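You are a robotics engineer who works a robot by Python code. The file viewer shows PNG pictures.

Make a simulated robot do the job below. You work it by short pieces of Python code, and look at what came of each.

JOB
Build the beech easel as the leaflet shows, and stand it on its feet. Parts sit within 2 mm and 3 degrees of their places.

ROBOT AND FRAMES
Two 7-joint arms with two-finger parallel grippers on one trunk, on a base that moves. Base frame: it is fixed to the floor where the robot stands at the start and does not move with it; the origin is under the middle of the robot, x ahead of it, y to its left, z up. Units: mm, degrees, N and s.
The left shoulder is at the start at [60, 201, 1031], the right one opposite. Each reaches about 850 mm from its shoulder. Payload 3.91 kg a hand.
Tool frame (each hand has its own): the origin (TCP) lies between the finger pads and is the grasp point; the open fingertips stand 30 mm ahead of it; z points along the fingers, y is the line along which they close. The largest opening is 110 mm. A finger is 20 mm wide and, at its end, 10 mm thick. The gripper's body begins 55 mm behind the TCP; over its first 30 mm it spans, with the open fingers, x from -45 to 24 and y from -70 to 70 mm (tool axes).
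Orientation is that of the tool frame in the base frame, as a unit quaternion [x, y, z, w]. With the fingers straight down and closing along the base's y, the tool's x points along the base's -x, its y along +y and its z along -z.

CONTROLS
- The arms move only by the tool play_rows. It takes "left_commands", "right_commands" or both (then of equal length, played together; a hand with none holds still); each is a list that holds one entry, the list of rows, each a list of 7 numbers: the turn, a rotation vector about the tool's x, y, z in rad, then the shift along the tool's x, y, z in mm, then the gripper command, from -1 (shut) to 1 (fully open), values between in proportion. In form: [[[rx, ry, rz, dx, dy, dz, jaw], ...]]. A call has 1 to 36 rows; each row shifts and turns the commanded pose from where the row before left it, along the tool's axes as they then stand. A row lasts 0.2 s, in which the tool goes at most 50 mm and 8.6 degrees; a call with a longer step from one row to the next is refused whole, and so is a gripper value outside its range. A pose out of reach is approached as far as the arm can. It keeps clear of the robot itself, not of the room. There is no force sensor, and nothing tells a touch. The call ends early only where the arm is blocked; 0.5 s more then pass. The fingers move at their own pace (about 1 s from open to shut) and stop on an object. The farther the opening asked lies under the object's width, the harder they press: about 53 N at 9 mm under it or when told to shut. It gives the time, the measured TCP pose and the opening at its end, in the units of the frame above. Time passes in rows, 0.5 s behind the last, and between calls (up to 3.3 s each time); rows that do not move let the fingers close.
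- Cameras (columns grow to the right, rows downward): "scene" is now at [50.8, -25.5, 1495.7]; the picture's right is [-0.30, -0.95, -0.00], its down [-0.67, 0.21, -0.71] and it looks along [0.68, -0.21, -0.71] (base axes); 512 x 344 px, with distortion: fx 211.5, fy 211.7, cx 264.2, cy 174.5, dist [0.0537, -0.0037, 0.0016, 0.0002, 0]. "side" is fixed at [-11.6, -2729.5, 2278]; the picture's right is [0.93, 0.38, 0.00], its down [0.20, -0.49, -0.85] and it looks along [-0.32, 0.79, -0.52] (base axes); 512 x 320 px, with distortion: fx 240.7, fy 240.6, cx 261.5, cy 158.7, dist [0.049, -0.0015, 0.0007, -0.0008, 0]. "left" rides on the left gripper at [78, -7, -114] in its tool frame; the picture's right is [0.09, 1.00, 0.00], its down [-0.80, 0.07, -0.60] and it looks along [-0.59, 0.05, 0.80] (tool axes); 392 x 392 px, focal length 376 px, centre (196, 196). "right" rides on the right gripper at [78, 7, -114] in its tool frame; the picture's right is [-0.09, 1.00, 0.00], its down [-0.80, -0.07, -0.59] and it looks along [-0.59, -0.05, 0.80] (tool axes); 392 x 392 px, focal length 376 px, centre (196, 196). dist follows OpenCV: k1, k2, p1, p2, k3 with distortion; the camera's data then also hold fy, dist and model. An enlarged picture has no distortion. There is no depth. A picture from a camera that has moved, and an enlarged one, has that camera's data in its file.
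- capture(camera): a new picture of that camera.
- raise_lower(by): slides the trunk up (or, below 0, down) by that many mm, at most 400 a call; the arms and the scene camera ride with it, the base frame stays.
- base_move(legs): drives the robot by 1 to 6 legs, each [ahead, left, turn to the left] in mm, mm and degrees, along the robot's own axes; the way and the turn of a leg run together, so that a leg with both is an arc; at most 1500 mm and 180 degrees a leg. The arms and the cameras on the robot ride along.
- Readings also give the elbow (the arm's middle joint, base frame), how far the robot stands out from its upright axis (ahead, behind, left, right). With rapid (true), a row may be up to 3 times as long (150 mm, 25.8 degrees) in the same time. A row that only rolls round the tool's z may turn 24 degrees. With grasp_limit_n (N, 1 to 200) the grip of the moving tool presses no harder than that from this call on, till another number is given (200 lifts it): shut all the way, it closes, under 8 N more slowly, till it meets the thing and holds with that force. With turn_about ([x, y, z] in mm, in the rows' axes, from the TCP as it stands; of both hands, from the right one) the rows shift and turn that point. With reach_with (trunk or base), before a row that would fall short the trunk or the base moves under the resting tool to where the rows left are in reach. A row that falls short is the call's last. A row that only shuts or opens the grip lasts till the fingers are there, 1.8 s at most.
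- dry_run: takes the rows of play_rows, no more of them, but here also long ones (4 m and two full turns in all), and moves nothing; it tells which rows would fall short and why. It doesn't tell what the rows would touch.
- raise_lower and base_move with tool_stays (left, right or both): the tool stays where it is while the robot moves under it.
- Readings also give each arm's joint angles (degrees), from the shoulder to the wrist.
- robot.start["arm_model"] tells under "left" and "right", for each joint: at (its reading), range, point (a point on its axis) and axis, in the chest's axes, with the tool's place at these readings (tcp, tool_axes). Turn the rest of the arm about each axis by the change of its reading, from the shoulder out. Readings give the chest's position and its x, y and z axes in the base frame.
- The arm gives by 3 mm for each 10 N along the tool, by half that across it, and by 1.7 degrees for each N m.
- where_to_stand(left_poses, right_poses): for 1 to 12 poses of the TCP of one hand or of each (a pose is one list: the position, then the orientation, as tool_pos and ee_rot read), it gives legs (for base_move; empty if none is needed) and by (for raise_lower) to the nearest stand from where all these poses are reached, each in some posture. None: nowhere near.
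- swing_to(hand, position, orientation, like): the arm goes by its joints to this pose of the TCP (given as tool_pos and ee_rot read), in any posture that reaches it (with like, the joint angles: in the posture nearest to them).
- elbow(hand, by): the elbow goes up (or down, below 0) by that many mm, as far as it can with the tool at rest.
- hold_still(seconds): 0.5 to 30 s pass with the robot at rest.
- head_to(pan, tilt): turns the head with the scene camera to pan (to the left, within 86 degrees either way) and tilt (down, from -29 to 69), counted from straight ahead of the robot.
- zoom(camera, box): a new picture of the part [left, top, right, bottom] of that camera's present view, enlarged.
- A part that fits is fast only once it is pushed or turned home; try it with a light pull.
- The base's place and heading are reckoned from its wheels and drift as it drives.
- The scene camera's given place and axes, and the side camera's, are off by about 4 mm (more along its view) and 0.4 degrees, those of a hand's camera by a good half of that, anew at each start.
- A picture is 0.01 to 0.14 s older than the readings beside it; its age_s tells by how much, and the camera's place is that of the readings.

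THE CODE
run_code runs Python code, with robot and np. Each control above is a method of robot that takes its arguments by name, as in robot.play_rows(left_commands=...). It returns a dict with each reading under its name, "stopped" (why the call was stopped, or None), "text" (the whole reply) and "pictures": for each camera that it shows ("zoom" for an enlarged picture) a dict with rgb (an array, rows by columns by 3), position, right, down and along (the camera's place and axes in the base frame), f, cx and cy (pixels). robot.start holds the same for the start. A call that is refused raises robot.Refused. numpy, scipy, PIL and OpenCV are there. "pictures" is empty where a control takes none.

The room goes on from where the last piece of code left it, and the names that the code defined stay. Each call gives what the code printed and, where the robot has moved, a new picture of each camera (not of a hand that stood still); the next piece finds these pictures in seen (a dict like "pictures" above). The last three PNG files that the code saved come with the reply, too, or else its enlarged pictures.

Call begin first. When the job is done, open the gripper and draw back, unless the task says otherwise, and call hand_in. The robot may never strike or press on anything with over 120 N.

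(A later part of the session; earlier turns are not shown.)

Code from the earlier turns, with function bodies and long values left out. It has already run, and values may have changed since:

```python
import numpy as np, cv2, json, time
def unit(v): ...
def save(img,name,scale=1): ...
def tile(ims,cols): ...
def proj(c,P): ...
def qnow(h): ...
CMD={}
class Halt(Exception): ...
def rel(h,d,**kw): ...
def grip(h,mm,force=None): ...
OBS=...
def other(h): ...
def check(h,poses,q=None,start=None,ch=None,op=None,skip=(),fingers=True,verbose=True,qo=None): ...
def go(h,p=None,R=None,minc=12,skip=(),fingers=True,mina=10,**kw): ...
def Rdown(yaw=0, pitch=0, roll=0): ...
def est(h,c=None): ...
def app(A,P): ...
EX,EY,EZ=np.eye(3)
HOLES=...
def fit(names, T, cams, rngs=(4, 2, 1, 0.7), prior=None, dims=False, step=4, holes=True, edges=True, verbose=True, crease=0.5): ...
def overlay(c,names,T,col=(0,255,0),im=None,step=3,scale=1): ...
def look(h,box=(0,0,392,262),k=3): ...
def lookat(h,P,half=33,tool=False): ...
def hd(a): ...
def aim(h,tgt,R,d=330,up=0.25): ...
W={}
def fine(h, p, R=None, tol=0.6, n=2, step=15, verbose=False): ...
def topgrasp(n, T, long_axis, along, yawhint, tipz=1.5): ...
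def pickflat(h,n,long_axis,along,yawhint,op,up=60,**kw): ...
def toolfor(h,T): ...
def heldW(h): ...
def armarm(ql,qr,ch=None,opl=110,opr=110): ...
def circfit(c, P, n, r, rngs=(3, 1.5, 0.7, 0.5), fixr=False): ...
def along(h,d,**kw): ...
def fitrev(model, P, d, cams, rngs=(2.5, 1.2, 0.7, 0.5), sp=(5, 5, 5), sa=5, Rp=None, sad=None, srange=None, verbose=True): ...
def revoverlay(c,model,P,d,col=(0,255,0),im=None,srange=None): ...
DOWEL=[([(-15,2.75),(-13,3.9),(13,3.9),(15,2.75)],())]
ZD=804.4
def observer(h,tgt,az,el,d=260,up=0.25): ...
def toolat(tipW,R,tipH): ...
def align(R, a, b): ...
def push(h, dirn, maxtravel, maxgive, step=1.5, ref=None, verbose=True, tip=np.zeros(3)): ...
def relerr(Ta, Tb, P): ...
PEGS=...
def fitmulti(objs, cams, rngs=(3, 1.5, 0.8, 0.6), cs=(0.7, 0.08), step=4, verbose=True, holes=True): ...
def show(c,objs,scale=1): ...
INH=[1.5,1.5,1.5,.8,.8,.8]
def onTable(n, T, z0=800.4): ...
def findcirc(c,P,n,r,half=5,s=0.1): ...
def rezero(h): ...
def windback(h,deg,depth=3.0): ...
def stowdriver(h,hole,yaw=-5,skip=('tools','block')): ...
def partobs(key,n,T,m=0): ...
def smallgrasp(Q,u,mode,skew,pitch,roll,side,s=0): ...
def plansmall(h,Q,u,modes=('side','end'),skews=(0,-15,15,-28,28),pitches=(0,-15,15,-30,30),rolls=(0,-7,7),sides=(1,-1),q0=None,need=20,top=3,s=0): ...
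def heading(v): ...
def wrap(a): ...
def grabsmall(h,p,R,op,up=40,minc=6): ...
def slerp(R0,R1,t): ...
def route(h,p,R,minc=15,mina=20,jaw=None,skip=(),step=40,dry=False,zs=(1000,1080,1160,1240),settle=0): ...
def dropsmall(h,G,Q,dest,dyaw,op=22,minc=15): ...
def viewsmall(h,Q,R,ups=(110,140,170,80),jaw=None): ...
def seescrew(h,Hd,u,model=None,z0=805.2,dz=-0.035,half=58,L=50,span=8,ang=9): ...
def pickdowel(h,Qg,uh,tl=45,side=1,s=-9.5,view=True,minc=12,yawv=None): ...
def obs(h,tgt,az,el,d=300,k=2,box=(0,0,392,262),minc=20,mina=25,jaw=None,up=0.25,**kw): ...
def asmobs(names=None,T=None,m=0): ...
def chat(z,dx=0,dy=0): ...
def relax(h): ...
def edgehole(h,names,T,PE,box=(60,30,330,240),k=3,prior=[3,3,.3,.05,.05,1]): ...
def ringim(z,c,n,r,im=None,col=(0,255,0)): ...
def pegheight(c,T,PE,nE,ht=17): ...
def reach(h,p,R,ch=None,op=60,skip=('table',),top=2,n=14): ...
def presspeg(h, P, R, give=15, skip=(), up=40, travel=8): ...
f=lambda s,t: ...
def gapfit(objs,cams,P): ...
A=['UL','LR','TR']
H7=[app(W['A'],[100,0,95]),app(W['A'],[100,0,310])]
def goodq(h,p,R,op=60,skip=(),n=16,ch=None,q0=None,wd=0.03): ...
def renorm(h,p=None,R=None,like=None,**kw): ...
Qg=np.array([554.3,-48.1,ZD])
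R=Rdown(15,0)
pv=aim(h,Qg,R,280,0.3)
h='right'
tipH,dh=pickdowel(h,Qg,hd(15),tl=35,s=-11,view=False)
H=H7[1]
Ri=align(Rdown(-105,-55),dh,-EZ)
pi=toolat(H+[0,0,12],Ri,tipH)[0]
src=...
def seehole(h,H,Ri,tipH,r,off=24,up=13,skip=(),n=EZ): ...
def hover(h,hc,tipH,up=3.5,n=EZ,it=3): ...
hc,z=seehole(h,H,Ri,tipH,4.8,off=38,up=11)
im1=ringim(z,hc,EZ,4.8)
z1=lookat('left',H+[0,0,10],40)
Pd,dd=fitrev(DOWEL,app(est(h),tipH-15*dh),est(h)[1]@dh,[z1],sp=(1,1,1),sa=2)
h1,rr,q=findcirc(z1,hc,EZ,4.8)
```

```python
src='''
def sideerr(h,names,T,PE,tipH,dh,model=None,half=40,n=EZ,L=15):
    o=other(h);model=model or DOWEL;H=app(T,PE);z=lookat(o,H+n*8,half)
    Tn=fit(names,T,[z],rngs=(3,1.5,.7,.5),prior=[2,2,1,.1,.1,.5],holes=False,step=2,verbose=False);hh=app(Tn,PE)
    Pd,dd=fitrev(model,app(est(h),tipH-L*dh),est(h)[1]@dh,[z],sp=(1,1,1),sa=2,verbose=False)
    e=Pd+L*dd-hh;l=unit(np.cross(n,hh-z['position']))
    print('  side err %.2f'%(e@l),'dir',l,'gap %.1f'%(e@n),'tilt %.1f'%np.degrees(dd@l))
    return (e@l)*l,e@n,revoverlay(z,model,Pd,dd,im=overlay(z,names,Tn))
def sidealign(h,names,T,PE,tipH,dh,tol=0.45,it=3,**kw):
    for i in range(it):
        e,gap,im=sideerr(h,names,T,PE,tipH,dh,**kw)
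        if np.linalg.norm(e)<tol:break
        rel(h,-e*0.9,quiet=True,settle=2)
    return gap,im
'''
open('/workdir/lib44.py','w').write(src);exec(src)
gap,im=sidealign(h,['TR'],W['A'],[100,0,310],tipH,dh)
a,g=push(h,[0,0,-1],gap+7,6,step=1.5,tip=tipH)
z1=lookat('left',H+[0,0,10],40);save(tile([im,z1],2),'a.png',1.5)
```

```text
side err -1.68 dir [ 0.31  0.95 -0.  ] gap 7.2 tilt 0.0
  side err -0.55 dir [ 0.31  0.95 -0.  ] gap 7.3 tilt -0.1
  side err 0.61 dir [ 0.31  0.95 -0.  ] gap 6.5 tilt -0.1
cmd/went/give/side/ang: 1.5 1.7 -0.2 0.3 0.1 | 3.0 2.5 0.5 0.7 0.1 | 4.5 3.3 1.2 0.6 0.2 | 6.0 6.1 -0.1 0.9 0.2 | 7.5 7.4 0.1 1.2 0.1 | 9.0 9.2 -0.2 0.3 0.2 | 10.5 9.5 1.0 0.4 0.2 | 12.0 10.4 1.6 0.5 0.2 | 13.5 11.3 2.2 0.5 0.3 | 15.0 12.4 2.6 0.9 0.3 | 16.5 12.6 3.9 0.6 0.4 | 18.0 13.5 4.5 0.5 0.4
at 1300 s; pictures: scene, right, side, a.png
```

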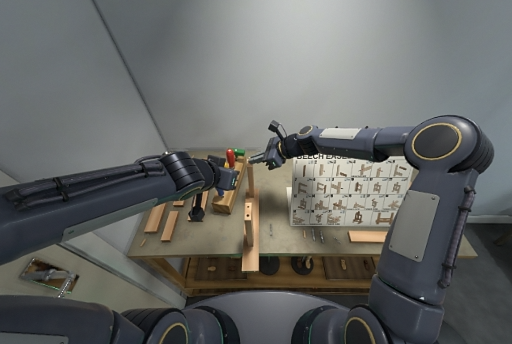

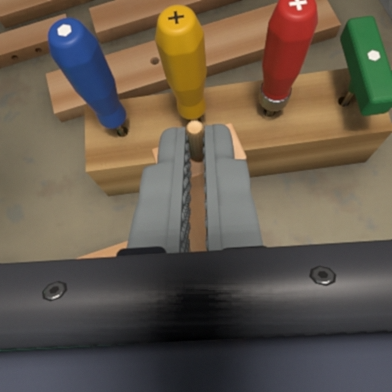

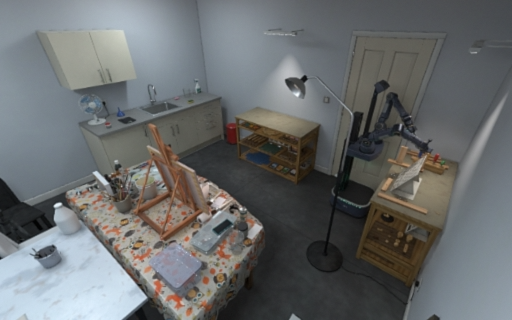

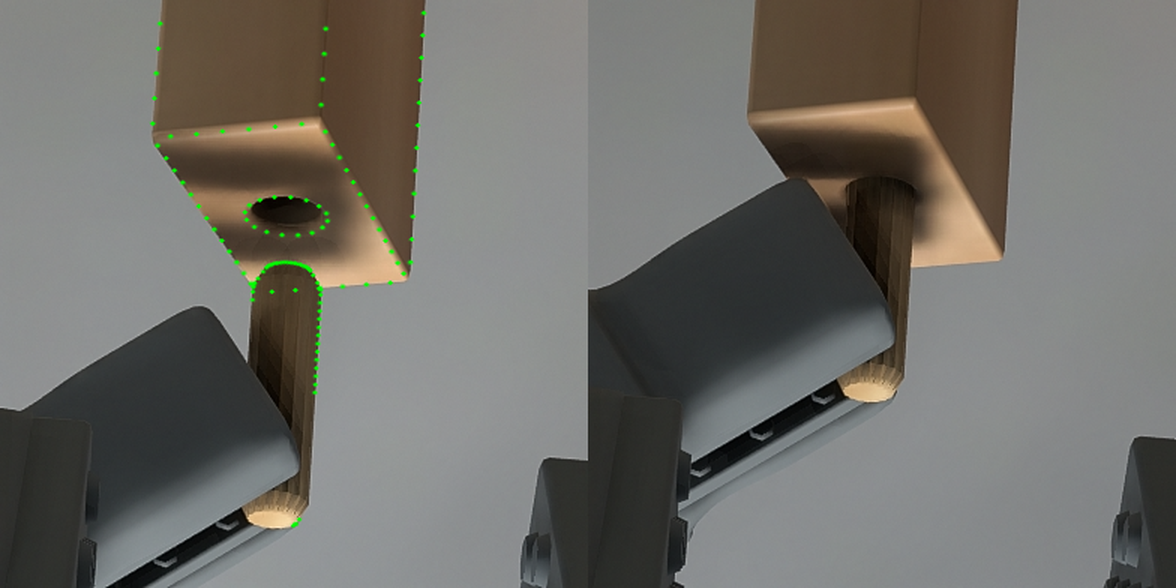

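```python
relax(h);grip(h,26);along(h,-30,step=12,quiet=True);rel(h,[0,0,50],quiet=True)
z1=lookat('left',H+[0,0,10],40);Tn=fit(['TR'],W['A'],[z1],rngs=(3,1.5,.7,.5),prior=[2,2,1,.1,.1,.5],holes=False,step=2)
t,a,im=pegheight(z1,Tn,[100,0,310],[1,0,0]);print(t,a)
Hc=hc+(CMD[h][0]*0);Ptop=np.array([hc[0],hc[1]+1.0,H[2]+t])
presspeg(h,Ptop,Rdown(-90),give=22,skip=('a_TR',),travel=13)
z1=lookat('left',H+[0,0,10],40);Tn=fit(['TR'],W['A'],[z1],rngs=(3,1.5,.7,.5),prior=[2,2,1,.1,.1,.5],holes=False,step=2)
t,a,im2=pegheight(z1,Tn,[100,0,310],[1,0,0]);print(t,a);save(tile([im,im2],2),'a.png',1.5)
```

```text
right opening 26.0
fit ['TR'] d [-2.68  0.37 -0.37 -0.01 -0.02 -0.23] sd [1.11 0.37 0.53 0.1  0.1  0.25] n 86 med 0.12 inl 0.98 
24.093812903981295 0.12784865419638394
cmd/went/give/side/ang: 2.5 3.6 -1.1 0.2 0.3 | 5.0 5.0 -0.0 0.8 0.4 | 7.5 6.5 1.0 0.8 0.3 | 10.0 5.9 4.1 1.2 0.4 | 12.5 6.8 5.7 1.4 0.4 | 15.0 7.4 7.6 1.1 0.5 | 17.5 9.1 8.4 1.3 0.5 | 20.0 10.1 9.9 1.0 0.5 | 22.5 11.4 11.1 0.8 0.7 | 25.0 11.9 13.1 0.8 0.7 | 27.5 13.0 14.5 0.9 0.7 | 30.0 14.0 16.0 1.3 0.8 | 32.5 14.8 17.7 1.5 1.0 | 35.0 16.7 18.3 1.6 1.0 | 37.5 17.9 19.6 1.0 1.1 | 40.0 19.4 20.6 1.2 1.2
tip now -14.519947335321604
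fit ['TR'] d [-2.23  0.51 -0.94  0.   -0.01  0.17] sd [1.11 0.37 0.52 0.1  0.1  0.22] n 85 med 0.04 inl 0.98 
11.553104419269365 0.1665077695888657
at 1319 s; pictures: scene, right, side, a.png
```

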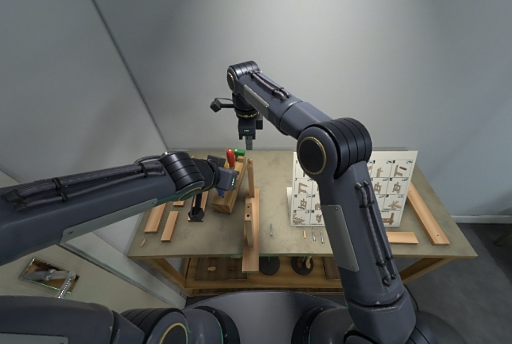

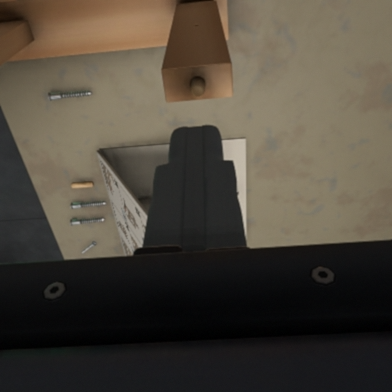

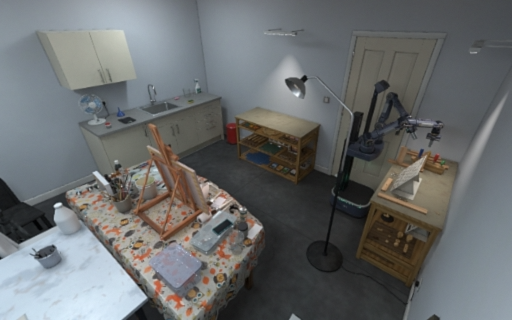

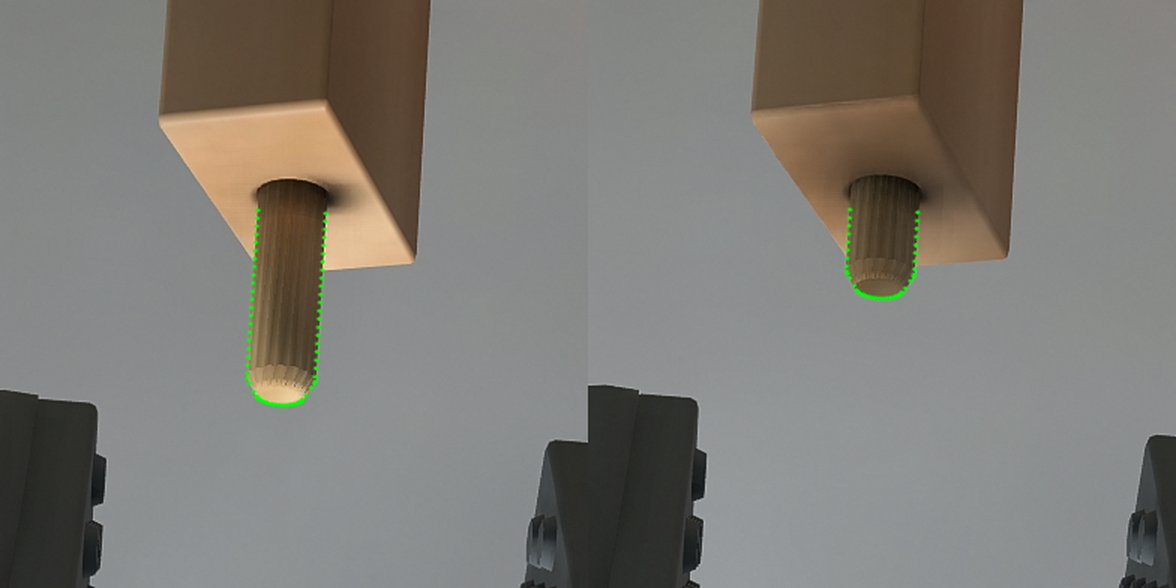

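```python
PEGS['TR']=[((100,0,310),(1,0,0),11.5)];HOLES['TR']=[x for x in HOLES['TR'] if x[0][0]!=100]
go('left',[480,330,1150],Rdown(-30,20),quiet=True)
H=H7[0];zs=[]
go(h,[640,40,1180],Rdown(-90,-15),jaw=50,quiet=True)
for el in (80,100):
    p,R=observer(h,H,-90,el,215,0.25);go(h,p,R,quiet=True,settle=2);rezero(h);z=lookat(h,H,33);zs.append(z);print(z['position']-H)
save(tile([np.clip(255*(z['rgb']/255.)**0.5,0,255).astype(np.uint8) for z in zs],2),'a.png',2)
```

```text
[  8.08  35.52 212.26]
[  6.78 -35.99 211.07]
at 1326 s; pictures: scene, right, left, side, a.png
```

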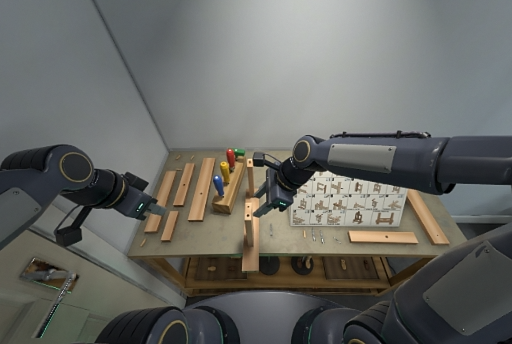

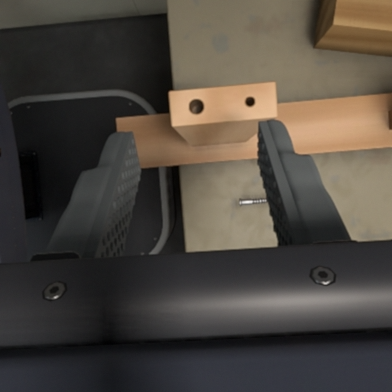

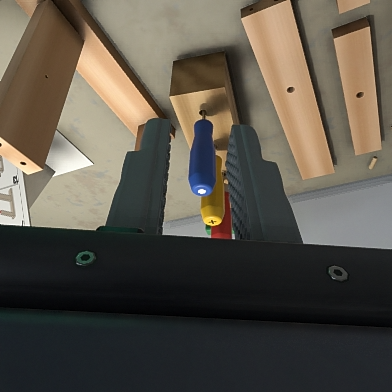

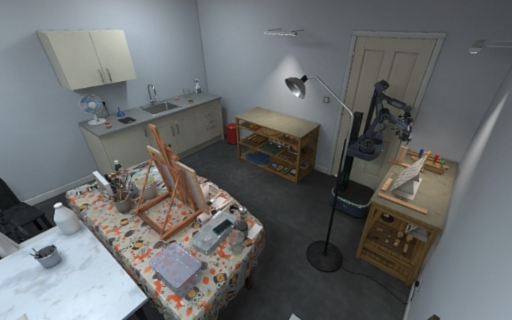

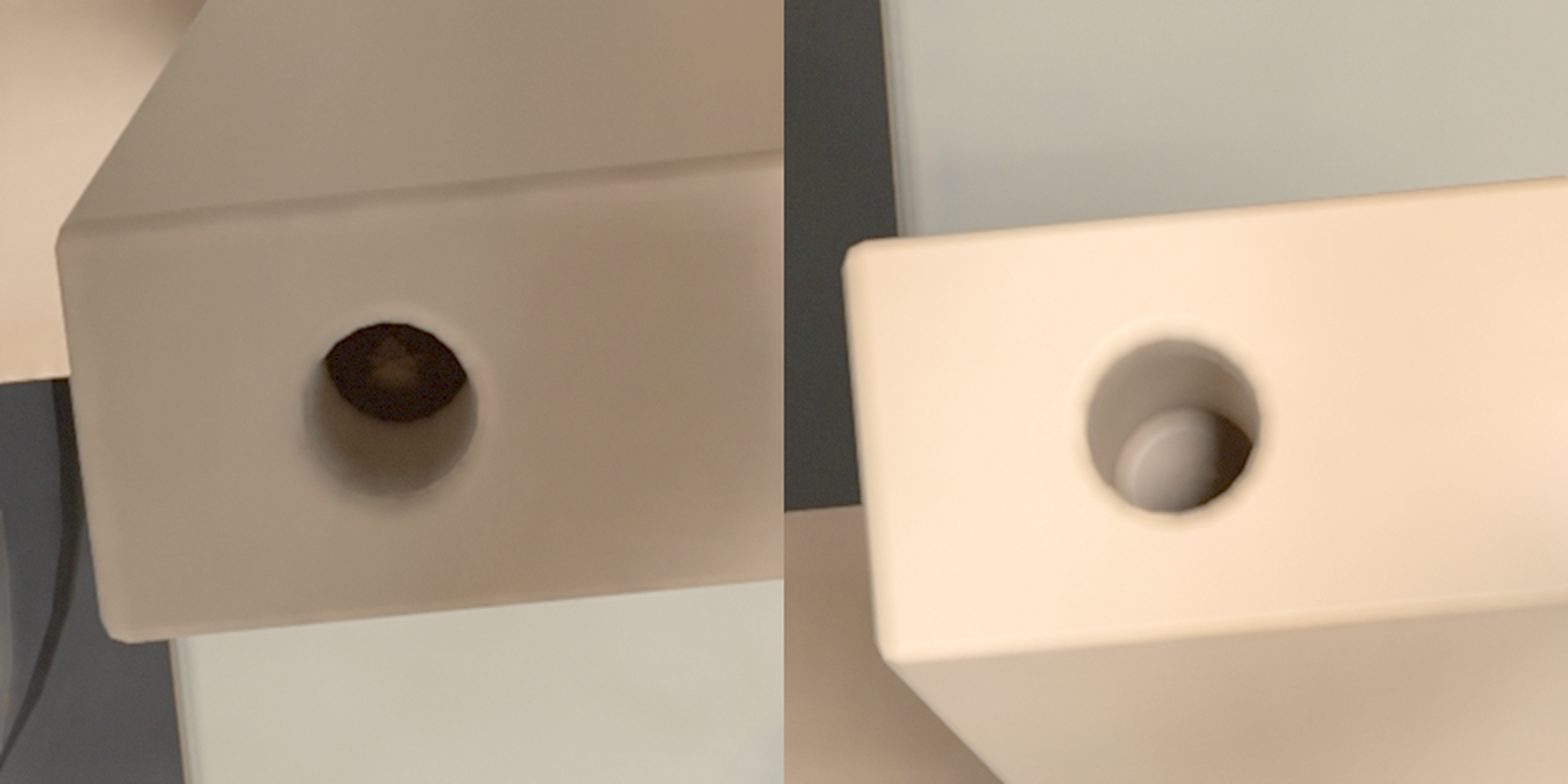

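```python
ims=[]
for z in zs:
    Tn=fit(['LR'],W['A'],[z],rngs=(3,1.5,.7,.5),prior=[2,2,1,.1,.1,.5],holes=False,step=2);hh=app(Tn,[100,0,95])
    h1,rr,q=circfit(z,hh-[0,0,1],EZ,4,(0.7,0.4));print(h1-hh,rr,q)
    im=cv2.resize(np.clip(255*(z['rgb']/255.)**0.5,0,255).astype(np.uint8),None,fx=4,fy=4,interpolation=cv2.INTER_CUBIC)
    t=np.linspace(0,2*np.pi,40,endpoint=False)
    for d,col in ((1,(0,255,0)),(17,(255,0,0)),(19,(255,255,0)),(21,(0,255,255)),(23,(255,0,255))):
        for u_ in proj(z,np.array([h1[0],h1[1],hh[2]-d])+rr*np.c_[np.cos(t),np.sin(t),0*t])*4-.5: cv2.circle(im,tuple((u_*16).astype(int).tolist()),20,col,-1,cv2.LINE_AA,4)
    u_,v_=(proj(z,hh)*4).astype(int);ims.append(im[v_-350:v_+350,u_-300:u_+300])
save(tile(ims,2),'a.png')
```

```text
fit ['LR'] d [-0.13 -0.98 -0.52  0.01  0.    0.21] sd [0.19 0.25 0.89 0.08 0.08 0.31] n 80 med 0.03 inl 1.00 
[-0.22 -0.28 -1.  ] 4.011648789477597 0.9166666666666666
fit ['LR'] d [-0.62 -1.58  0.03 -0.03  0.04  0.11] sd [0.2  0.23 0.87 0.09 0.09 0.29] n 59 med 0.03 inl 1.00 
[-0.16  0.16 -1.  ] 4.0007161334124675 1.0
at 1326 s; pictures: a.png
```

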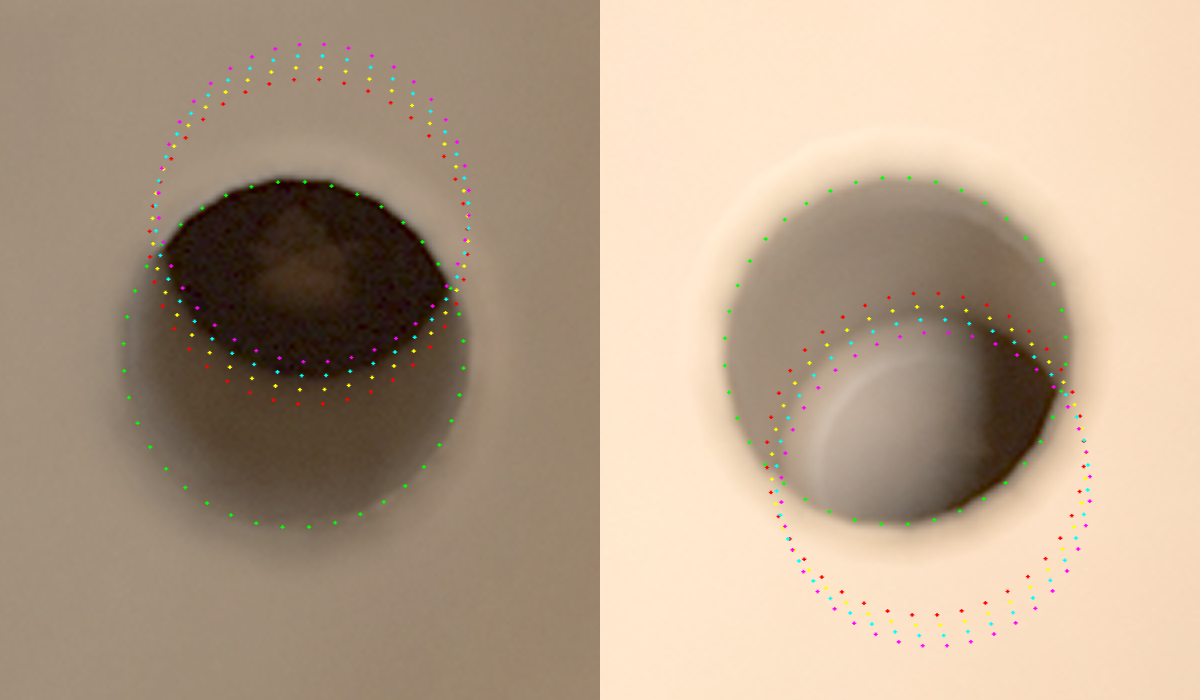

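```python
h='right';Qg=np.array([562,-90,ZD]);R=Rdown(5,0);pv=aim(h,Qg,R,280,0.3)
go(h,[520,-40,1130],Rdown(-45,-15),quiet=True)
route(h,pv,R,jaw=24,settle=2);print(qnow(h))
tipH,dh=pickdowel(h,Qg,hd(3),tl=35,s=-11,view=False,minc=10)
go(h,CMD[h][0]+[-10,-20,120],quiet=True);go(h,[520,-100,1150],quiet=True);print(qnow(h))
H=H7[0];Ri=align(Rdown(-90,-55),dh,-EZ);pi=toolat(H+[0,0,12],Ri,tipH)[0]
renorm(h,pi+[0,-40,90],Ri,like=[15,30,30,120,45,35,55])
hc,z=seehole(h,H,Ri,tipH,4.8,off=38,up=11);im1=ringim(z,hc,EZ,4.8)
hover(h,hc,tipH,up=5);save(im1,'b.png')
for az in (-20,-30,-40,-150,-160):
    p,R=observer('left',H+[0,0,5],az,25,270);o=goodq('left',p,R,24);print(az,p.round(),[(x[1].round(),x[2]) for x in o[:1]])
```

```text
[ -9.   30.    2.6 119.3 -33.8  40.   33.8]
fitrev d [-0.27  0.02 -0.16 -0.02 -0.38] sd [0.1  0.03 0.27 0.1  0.18] n 120 med 0.05 inl 0.98
dowel [562.39 -91.88 804.24] -0.6575299868724407
[-0.29  1.66  0.05] [-63.7  81.9 -58.6 141.  -25.3 -47.2  68. ]
touch: travel 5 give 2.33 z-plan -0.41
xy err [-0.36 -0.25 -0.48]
right opening 6.5
right opening 6.5
opening 6.5 centre [-2.2   0.   33.94] dir [-0.81  0.    0.58]
[-91.2 -19.  -48.8 131.5 -61.6  61.3  68. ]
jswing (107.92359704607034, 'a_LR:f') arm 189 zmin 1129
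swing right err [ 0.07  1.28 -0.45] [ 0.01  0.02 -0.18] J [-44.1  -4.  -14.  124.4 -12.2  55.6  75.6] elbow [ 208.3  -271.11 1429.2 ]
swing right err [-0.1   0.49  0.85] [ 0.01  0.02 -0.11] J [  7.6  10.8  24.  117.3  38.7  49.8  80.7] elbow [ 284.63 -261.44 1428.  ]
hole [-1.19 -0.56  0.  ] r 4.80 q 0.38
Traceback (most recent call last):
  File "code158", line 8, in <module>
    hc,z=seehole(h,H,Ri,tipH,4.8,off=38,up=11);im1=ringim(z,hc,EZ,4.8)
         ~~~~~~~^^^^^^^^^^^^^^^^^^^^^^^^^^^^^^
Halt: hole not found
at 1353 s; pictures: scene, right, side, a.png
```

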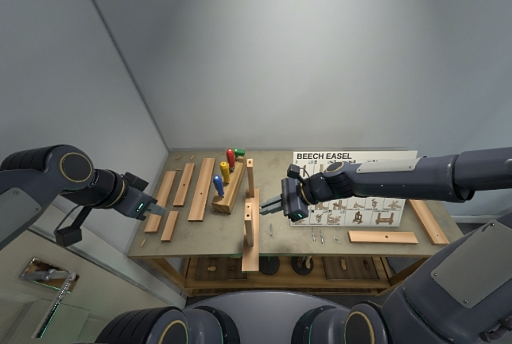

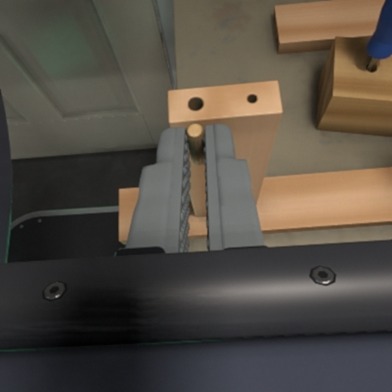

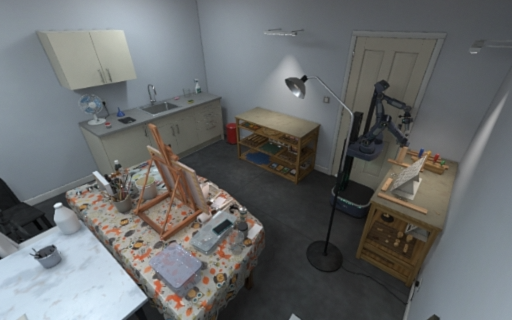

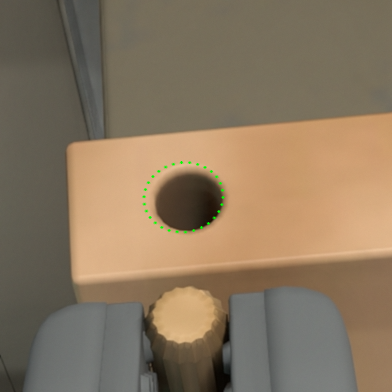

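```python
src='''
def seehole(h,H,Ri,tipH,r,off=24,up=13,skip=(),n=EZ,dz=0,move_=True):
    bk=-unit([Ri[0,2],Ri[1,2],0]);p=toolat(H+n*up+bk*off,Ri,tipH)[0]
    if move_:
        go(h,p+n*25,Ri,quiet=True,step=25,minc=8,skip=skip,settle=1);rezero(h);go(h,p,Ri,quiet=True,step=12,minc=5,skip=skip,settle=2);rezero(h)
    z=lookat(h,H,45);hc,rr,q=findcirc(z,H-n*dz,n,r,half=5);print('hole',hc+n*dz-H,'r %.2f q %.2f'%(rr,q))
    if q<0.5: save(ringim(z,hc,n,r),'a.png');raise Halt('hole not found')
    return hc+n*dz,z
'''
open('/workdir/lib45.py','w').write(src);exec(src)
hc,z=seehole(h,H,Ri,tipH,4.0,dz=1,move_=False);im1=ringim(z,hc-EZ,EZ,4.0)
hover(h,hc,tipH,up=5);save(im1,'b.png')
for az in (-20,-30,-40,-140,-150):
    p,R=observer('left',H+[0,0,5],az,28,270);o=goodq('left',p,R,24);print(az,p.round(),[(x[1].round(),x[2],round(armarm(x[1],qnow('right')))) for x in o[:1]])
```

```text
hole [-0.63 -0.68  0.  ] r 4.00 q 1.00
hover err [-0.68 -0.19  4.5 ]
-20 [ 425.  147. 1113.] [(array([ 10., -29.,  52., 147., -10.,  26.,  25.]), (34.84424992783943, 'shoulders'), 26)]
-30 [ 433.  163. 1113.] [(array([  0., -27.,  31., 148.,  -4.,  25.,  -1.]), (39.89150658873922, 'shoulders'), 35)]
-40 [ 443.  178. 1113.] [(array([ -2., -25.,  17., 146.,   9.,  28., -33.]), (50.66655126878302, 'shoulders'), 43)]
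-140 [ 603.  180. 1113.] [(array([   3.,   36.,   15.,   79.,    3.,   93., -124.]), (81.80925236611628, 'a_LR:f'), 48)]
-150 [ 613.  165. 1113.] [(array([   1.,   42.,   17.,   72.,   -1.,   99., -128.]), (79.9405009342888, 'a_LR:f'), 39)]
at 1357 s; pictures: scene, right, side, b.png
```

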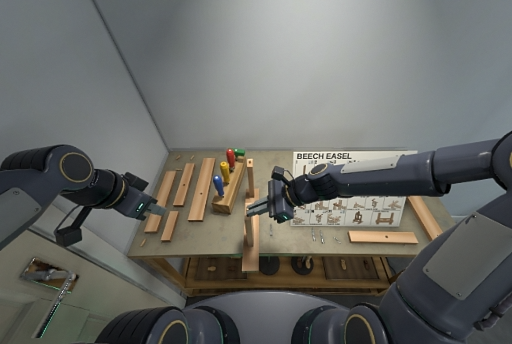

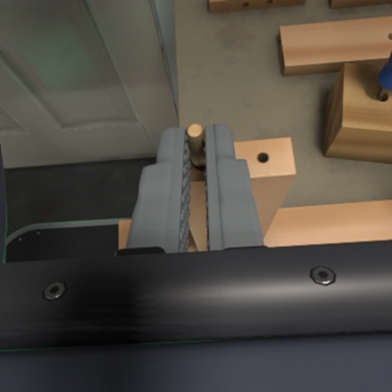

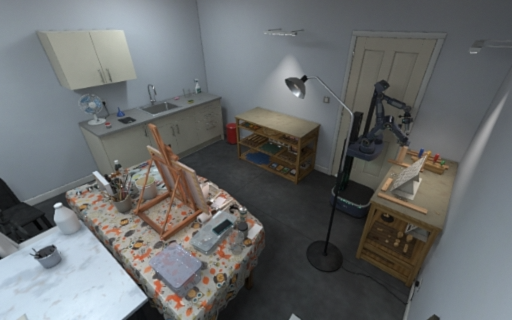

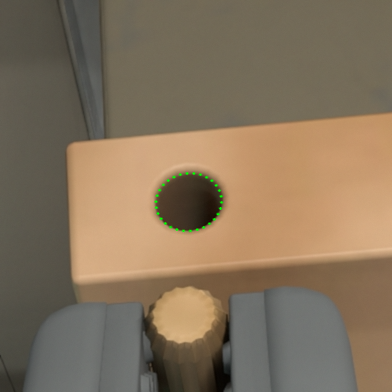

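```python
rel(h,[0.5,0.1,0],quiet=True,settle=1)
c1=obs('left',H+[0,0,5],-145,28,300,k=1)
gap,im=sidealign(h,['LR'],W['A'],[100,0,95],tipH,dh,tol=0.7)
a,g=push(h,[0,0,-1],gap+7,6,step=1.5,tip=tipH)
z1=lookat('left',H+[0,0,10],40);save(tile([im,z1],2),'a.png',1.5)
def pegnow(o,names,T,PE,nE,half=40):
    z1=lookat(o,app(T,PE)+T[1]@np.array(nE,float)*8,half);Tn=fit(names,T,[z1],rngs=(3,1.5,.7,.5),prior=[2,2,1,.1,.1,.5],holes=False,step=2,verbose=False)
    t,a,im=pegheight(z1,Tn,PE,nE);print('peg %.1f tilt %.1f'%(t,a));return t,im
if a>gap+5:
    Pt=app(est(h),tipH)
    relax(h);grip(h,26);along(h,-30,step=12,quiet=True);rel(h,[0,0,50],quiet=True)
    t,im2=pegnow('left',['LR'],W['A'],[100,0,95],[1,0,0]);save(im2,'b.png');print(Pt)
```

```text
side err 0.83 dir [ 0.61 -0.79  0.  ] gap 4.6 tilt 0.5
  side err -0.96 dir [ 0.61 -0.79  0.  ] gap 4.6 tilt 0.4
  side err 0.57 dir [ 0.61 -0.79  0.  ] gap 5.2 tilt 0.3
cmd/went/give/side/ang: 1.5 2.4 -0.9 1.1 0.1 | 3.0 3.0 -0.0 0.4 0.1 | 4.5 4.5 -0.0 0.3 0.1 | 6.0 6.2 -0.2 0.1 0.2 | 7.5 7.8 -0.3 0.3 0.1 | 9.0 9.5 -0.5 0.2 0.1 | 10.5 9.8 0.7 0.6 0.1 | 12.0 10.9 1.1 0.2 0.2 | 13.5 11.7 1.8 0.6 0.3 | 15.0 12.6 2.4 0.9 0.3
right opening 26.0
peg 24.2 tilt 0.1
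[ 523.82  111.22 1012.75]
at 1373 s; pictures: scene, right, left, side, a.png, b.png
```

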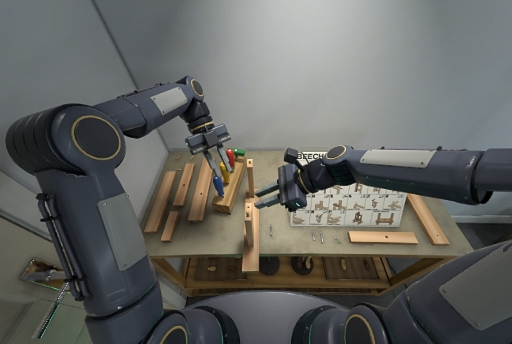

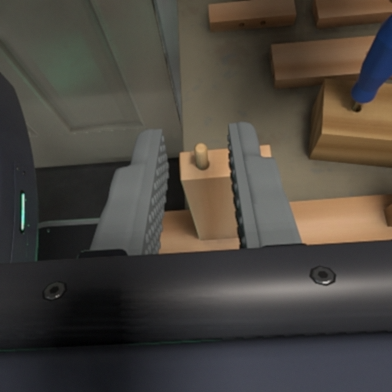

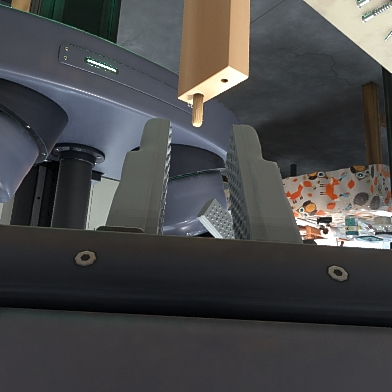

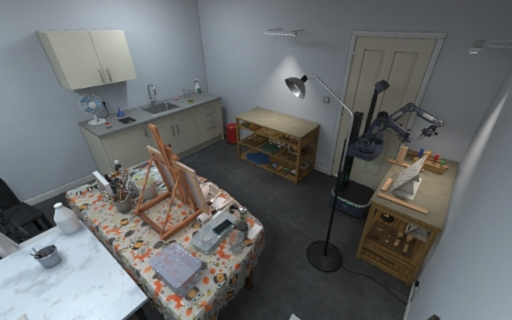

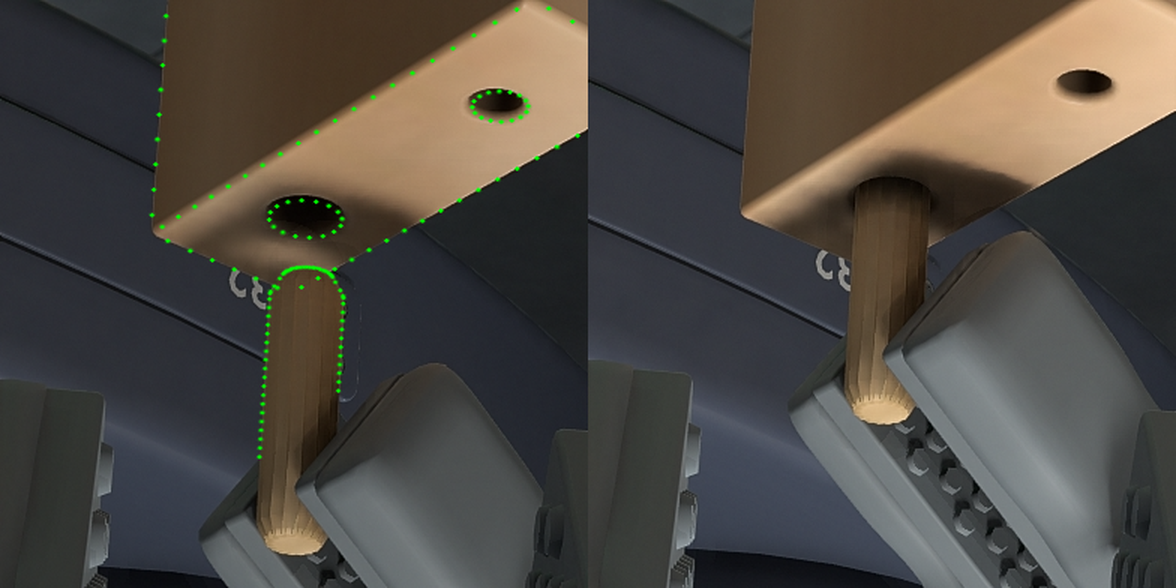

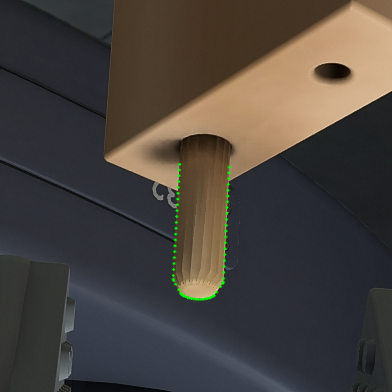

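```python
go(h,[524,40,1130],Rdown(-30,-10),quiet=True)
presspeg(h,np.array([Pt[0],Pt[1],H[2]+t]),Rdown(0),give=25,skip=('a_LR',),travel=13.6)
t,im2=pegnow('left',['LR'],W['A'],[100,0,95],[1,0,0]);save(im2,'a.png',2)
```

```text
cmd/went/give/side/ang: 2.5 3.4 -0.9 0.6 0.4 | 5.0 5.9 -0.9 0.9 0.3 | 7.5 6.3 1.2 1.2 0.3 | 10.0 7.6 2.4 1.7 0.2 | 12.5 9.0 3.5 1.4 0.2 | 15.0 9.6 5.4 1.3 0.2 | 17.5 11.0 6.5 1.4 0.3 | 20.0 12.2 7.8 1.4 0.2 | 22.5 13.1 9.4 1.6 0.2 | 25.0 14.9 10.1 2.5 0.2 | 27.5 15.6 11.9 2.7 0.3 | 30.0 18.2 11.8 2.7 0.3 | 32.5 18.3 14.2 2.1 0.2 | 35.0 19.2 15.8 1.9 0.2
tip now -13.603061856348631
peg 11.3 tilt 0.1
at 1390 s; pictures: scene, right, side, a.png
```

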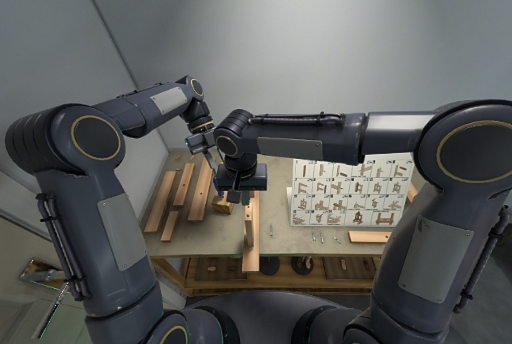

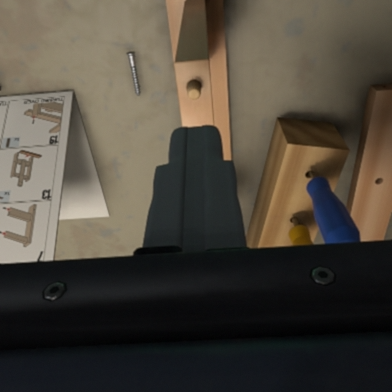

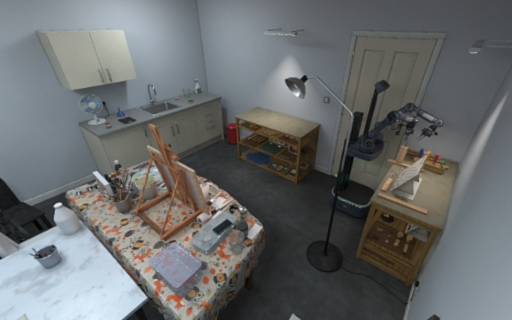

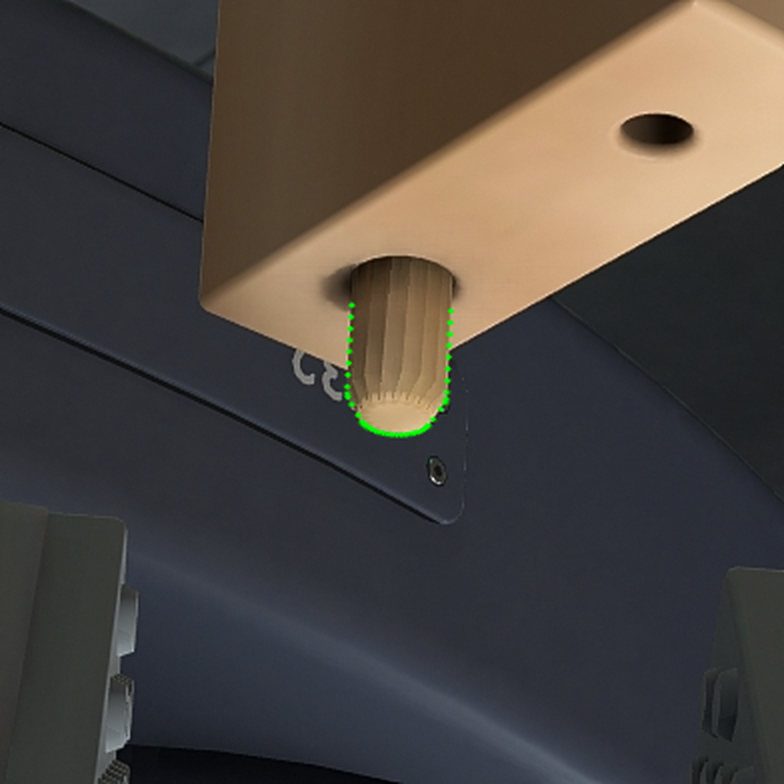

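```python
PEGS['LR']=[((100,0,95),(1,0,0),11.3)];HOLES['LR']=[x for x in HOLES['LR'] if x[0]!=(100,0,95)]
go('right',[500,-200,1180],Rdown(20,10),quiet=True,jaw=60)
h='left';R=Rdown(-8,5);route(h,aim(h,[760,340,820],R,400,0.25),R,jaw=76,settle=2,minc=25);rezero(h)
c=look(h,(0,0,392,262),3)
Tu=onTable('UR',fit('UR',W['UR'],[c],rngs=(3,1.5,.7),prior=[3,3,.25,.05,.05,1]));W['UR']=Tu;print(Tu)
save(overlay(c,'UR',Tu),'a.png')
del OBS['UR']
for Zg in (170,190,202):
    p,R=topgrasp('UR',Tu,2,Zg,0);print(Zg);check(h,[(p+[0,0,60],R),(p,R)],op=74,skip=('table',))
```

```text
fit ['UR'] d [-0.16 -0.9   0.27 -0.    0.04  0.07] sd [0.22 0.03 0.19 0.05 0.04 0.02] n 176 med 0.09 inl 0.98 
(array([617.13, 334.82, 700.4 ]), array([[-0.  , -0.01,  1.  ],
       [ 0.  , -1.  , -0.01],
       [ 1.  ,  0.  ,  0.  ]]))
170
chk [787. 333. 892.] ikerr 0.0 clear 39 block:f arm 279 [ -8.  66. -35.  59.  14.  58. -15.]
chk [787. 333. 832.] ikerr 0.0 clear 19 FL:f arm 279 [ -5.  72. -34.  57.  15.  53. -15.]
190
chk [807. 333. 892.] ikerr 0.0 clear 42 block:f arm 279 [ -6.  69. -35.  52.  14.  62. -14.]
chk [807. 333. 832.] ikerr 0.0 clear 19 FL:f arm 279 [ -3.  75. -34.  50.  15.  57. -14.]
202
chk [819. 333. 892.] ikerr 0.0 clear 44 block:f arm 279 [ -5.  71. -35.  47.  14.  64. -13.]
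chk [819. 333. 832.] ikerr 0.0 clear 19 FL:f arm 279 [ -2.  77. -34.  44.  15.  60. -13.]
at 1397 s; pictures: scene, right, left, side, a.png
```

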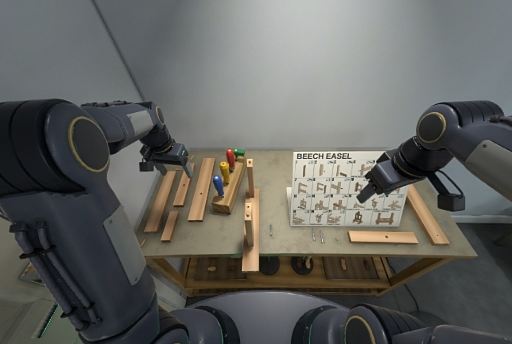

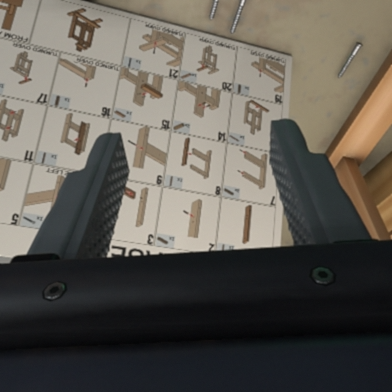

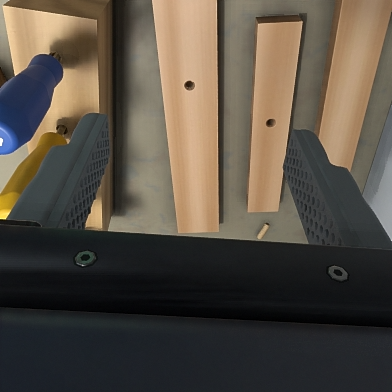

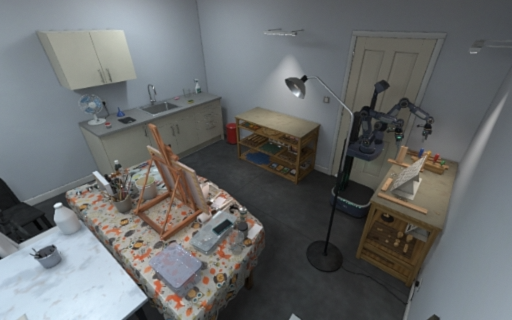

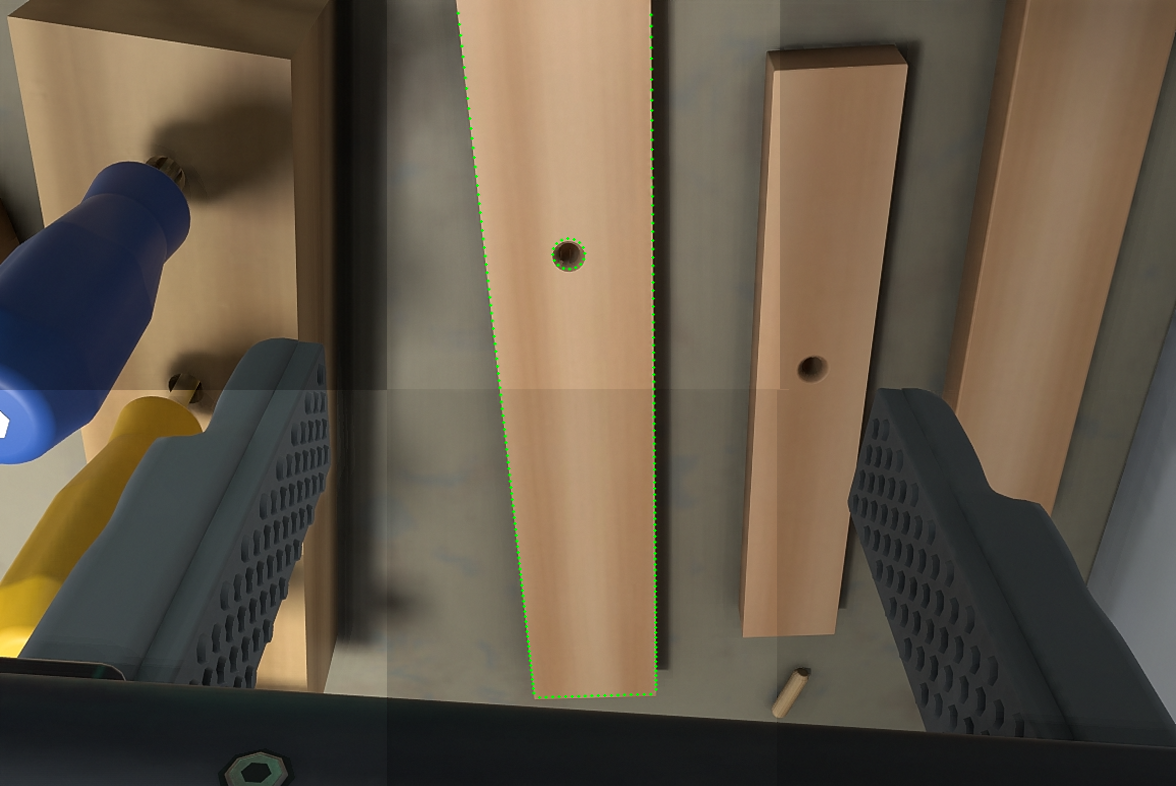

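```python
print(pickflat(h,'UR',2,195,0,74))
rel(h,[0,0,15],step=6,quiet=True);go(h,CMD[h][0]+[-40,0,100],quiet=True,minc=10)
pg,Rg=toolfor(h,W['A']);print(pg)
path=[([pg[0],333,1130],Rg),(pg+[0,0,70],Rg),(pg+[0,0,30],Rg)]
o=check(h,path,op=56)
for p,R in path: go(h,p,R,quiet=True,step=30,minc=20)
rezero(h);c=look(h,(65,0,327,262),3);T1=fit('UR',heldW(h),[c],rngs=(2,1,.6),prior=[1,1,1,.7,.7,.7],step=2);save(overlay(c,'UR',T1),'a.png')
for az,el,d in ((90,25,420),(75,25,420),(30,25,420),(20,25,400),(45,25,400)):
    p,R=observer('right',[620,112,1030],az,el,d);o=goodq('right',p,R,60);print(az,p.round(),[(x[1].round(),x[2],round(armarm(qnow('left'),x[1]))) for x in o[:1]])
```

```text
left cmd [813.91 333.94 831.78] err [-0.43 -0.88 -0.13] ang [-0.39 -0.1  -0.25] open 74.7
left opening 55.6
dev (array([-0.51, -0.99,  0.05]), array([-0.35,  0.01, -0.26]))
55.6
[ 624.92  112.52 1051.83]
chk [ 625.  333. 1130.] ikerr 0.0 clear 46 tools:30 arm 279 [-37.  23. -48.  90.  -3.  71.  -7.]
chk [ 625.  113. 1122.] ikerr 0.0 clear 71 a_LR:held arm 228 [-54.  37. -40.  86.   4.  71.  18.]
chk [ 625.  113. 1082.] ikerr 0.0 clear 35 a_LR:held arm 230 [-53.  39. -39.  91.   5.  64.  17.]
fit ['UR'] d [ 0.   -0.06  0.55  0.04 -0.13  0.04] sd [1.   0.05 0.17 0.7  0.24 0.06] n 72 med 0.03 inl 1.00 
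90 [ 612. -136. 1179.] [(array([   8.,   15.,    1.,   90.,   23.,   79., -103.]), (121.24537766004035, 'leaf:f'), 158)]
75 [ 548. -126. 1179.] [(array([ 19.,  -1.,  11., 109.,  25.,  66., -94.]), (172.21653588599645, 'leaf:f'), 159)]
30 [ 401.   -5. 1179.] [(array([ -1., -38.,  41., 139.,   6.,  41.,   2.]), (42.295851886536276, 'shoulders'), 97)]
20 [ 401.   41. 1171.] [(array([  7., -30.,  66., 135., -11.,  39.,  40.]), (41.863549976274754, 'shoulders'), 79)]
45 [ 452.  -45. 1171.] [(array([-12., -26.,  11., 137.,   8.,  38., -32.]), (78.79453413985837, 'shoulders'), 105)]
at 1411 s; pictures: scene, left, side, a.png
```

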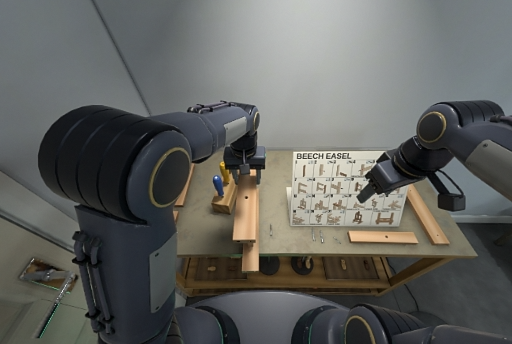

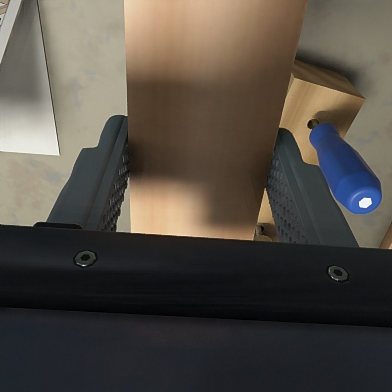

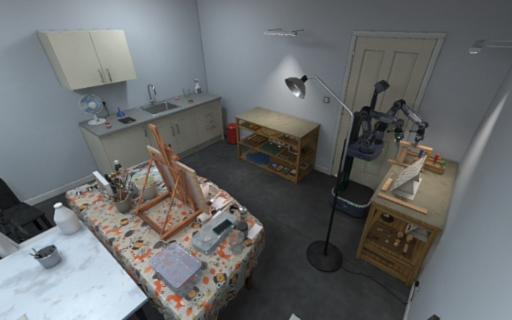

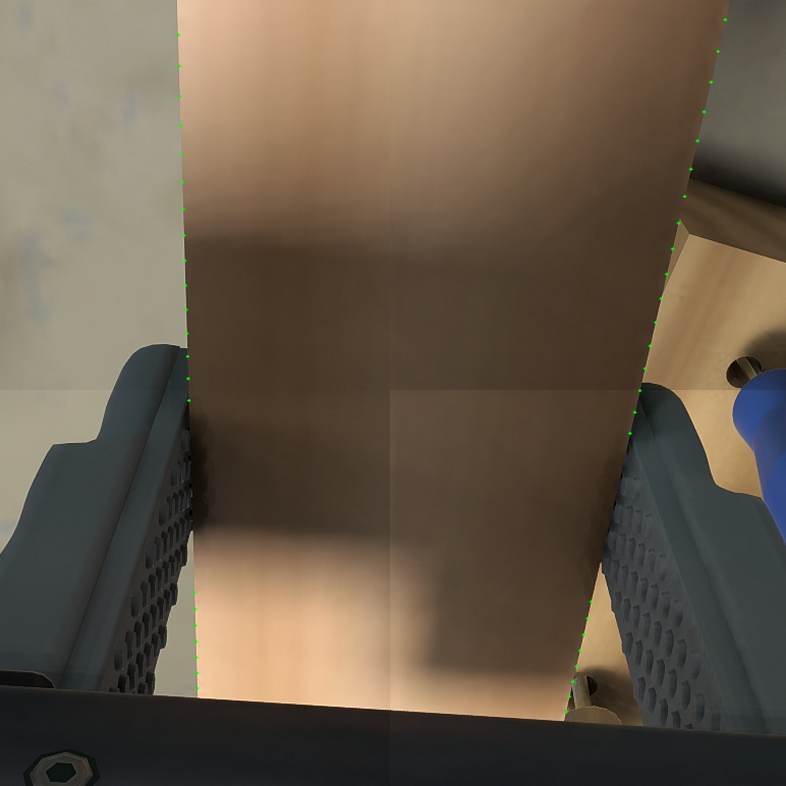

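```python
fine(h,pg+[0,0,17.5],Rg,verbose=True)
c1=obs('right',[625,112,1000],82,20,440,k=3)
c2=obs('right',[600,112,1000],32,24,400,k=3)
(Ta,Tu),cs=fitmulti([(A,W['A'],[2,2,.6,.15,.1,1]),('UR',heldW(h),INH)],[c1,c2],step=4)
for Z in (95,310):print('rel',relerr(Tu,Ta,[100,0,Z]))
save(show(cs[0],[(A,Ta),('UR',Tu)]),'a.png');save(show(cs[1],[(A,Ta),('UR',Tu)]),'b.png')
```

```text
fine err [ 0.65 -0.75  0.18] [ 0.01 -0.12  0.02]
  obj ['UL', 'LR', 'TR'] d [-1.07 -0.11 -0.38  0.03 -0.    0.46] n 571 med 0.11 inl 0.89
  obj ['UR'] d [-0.27 -1.92  1.27  0.52 -0.2  -0.13] n 428 med 0.14 inl 0.91
  cams [[-0.18, -0.96, 0.52, 0.01, -0.05, 0.02], [0.37, 1.39, -0.28, 0.02, 0.06, 0.07]]
rel (array([ 0.69, -1.46, 19.28]), array([ 0.42, -0.32, -0.6 ]))
rel (array([ 0.71, -3.74, 20.48]), array([ 0.42, -0.32, -0.6 ]))
at 1419 s; pictures: scene, right, left, side, a.png, b.png
```

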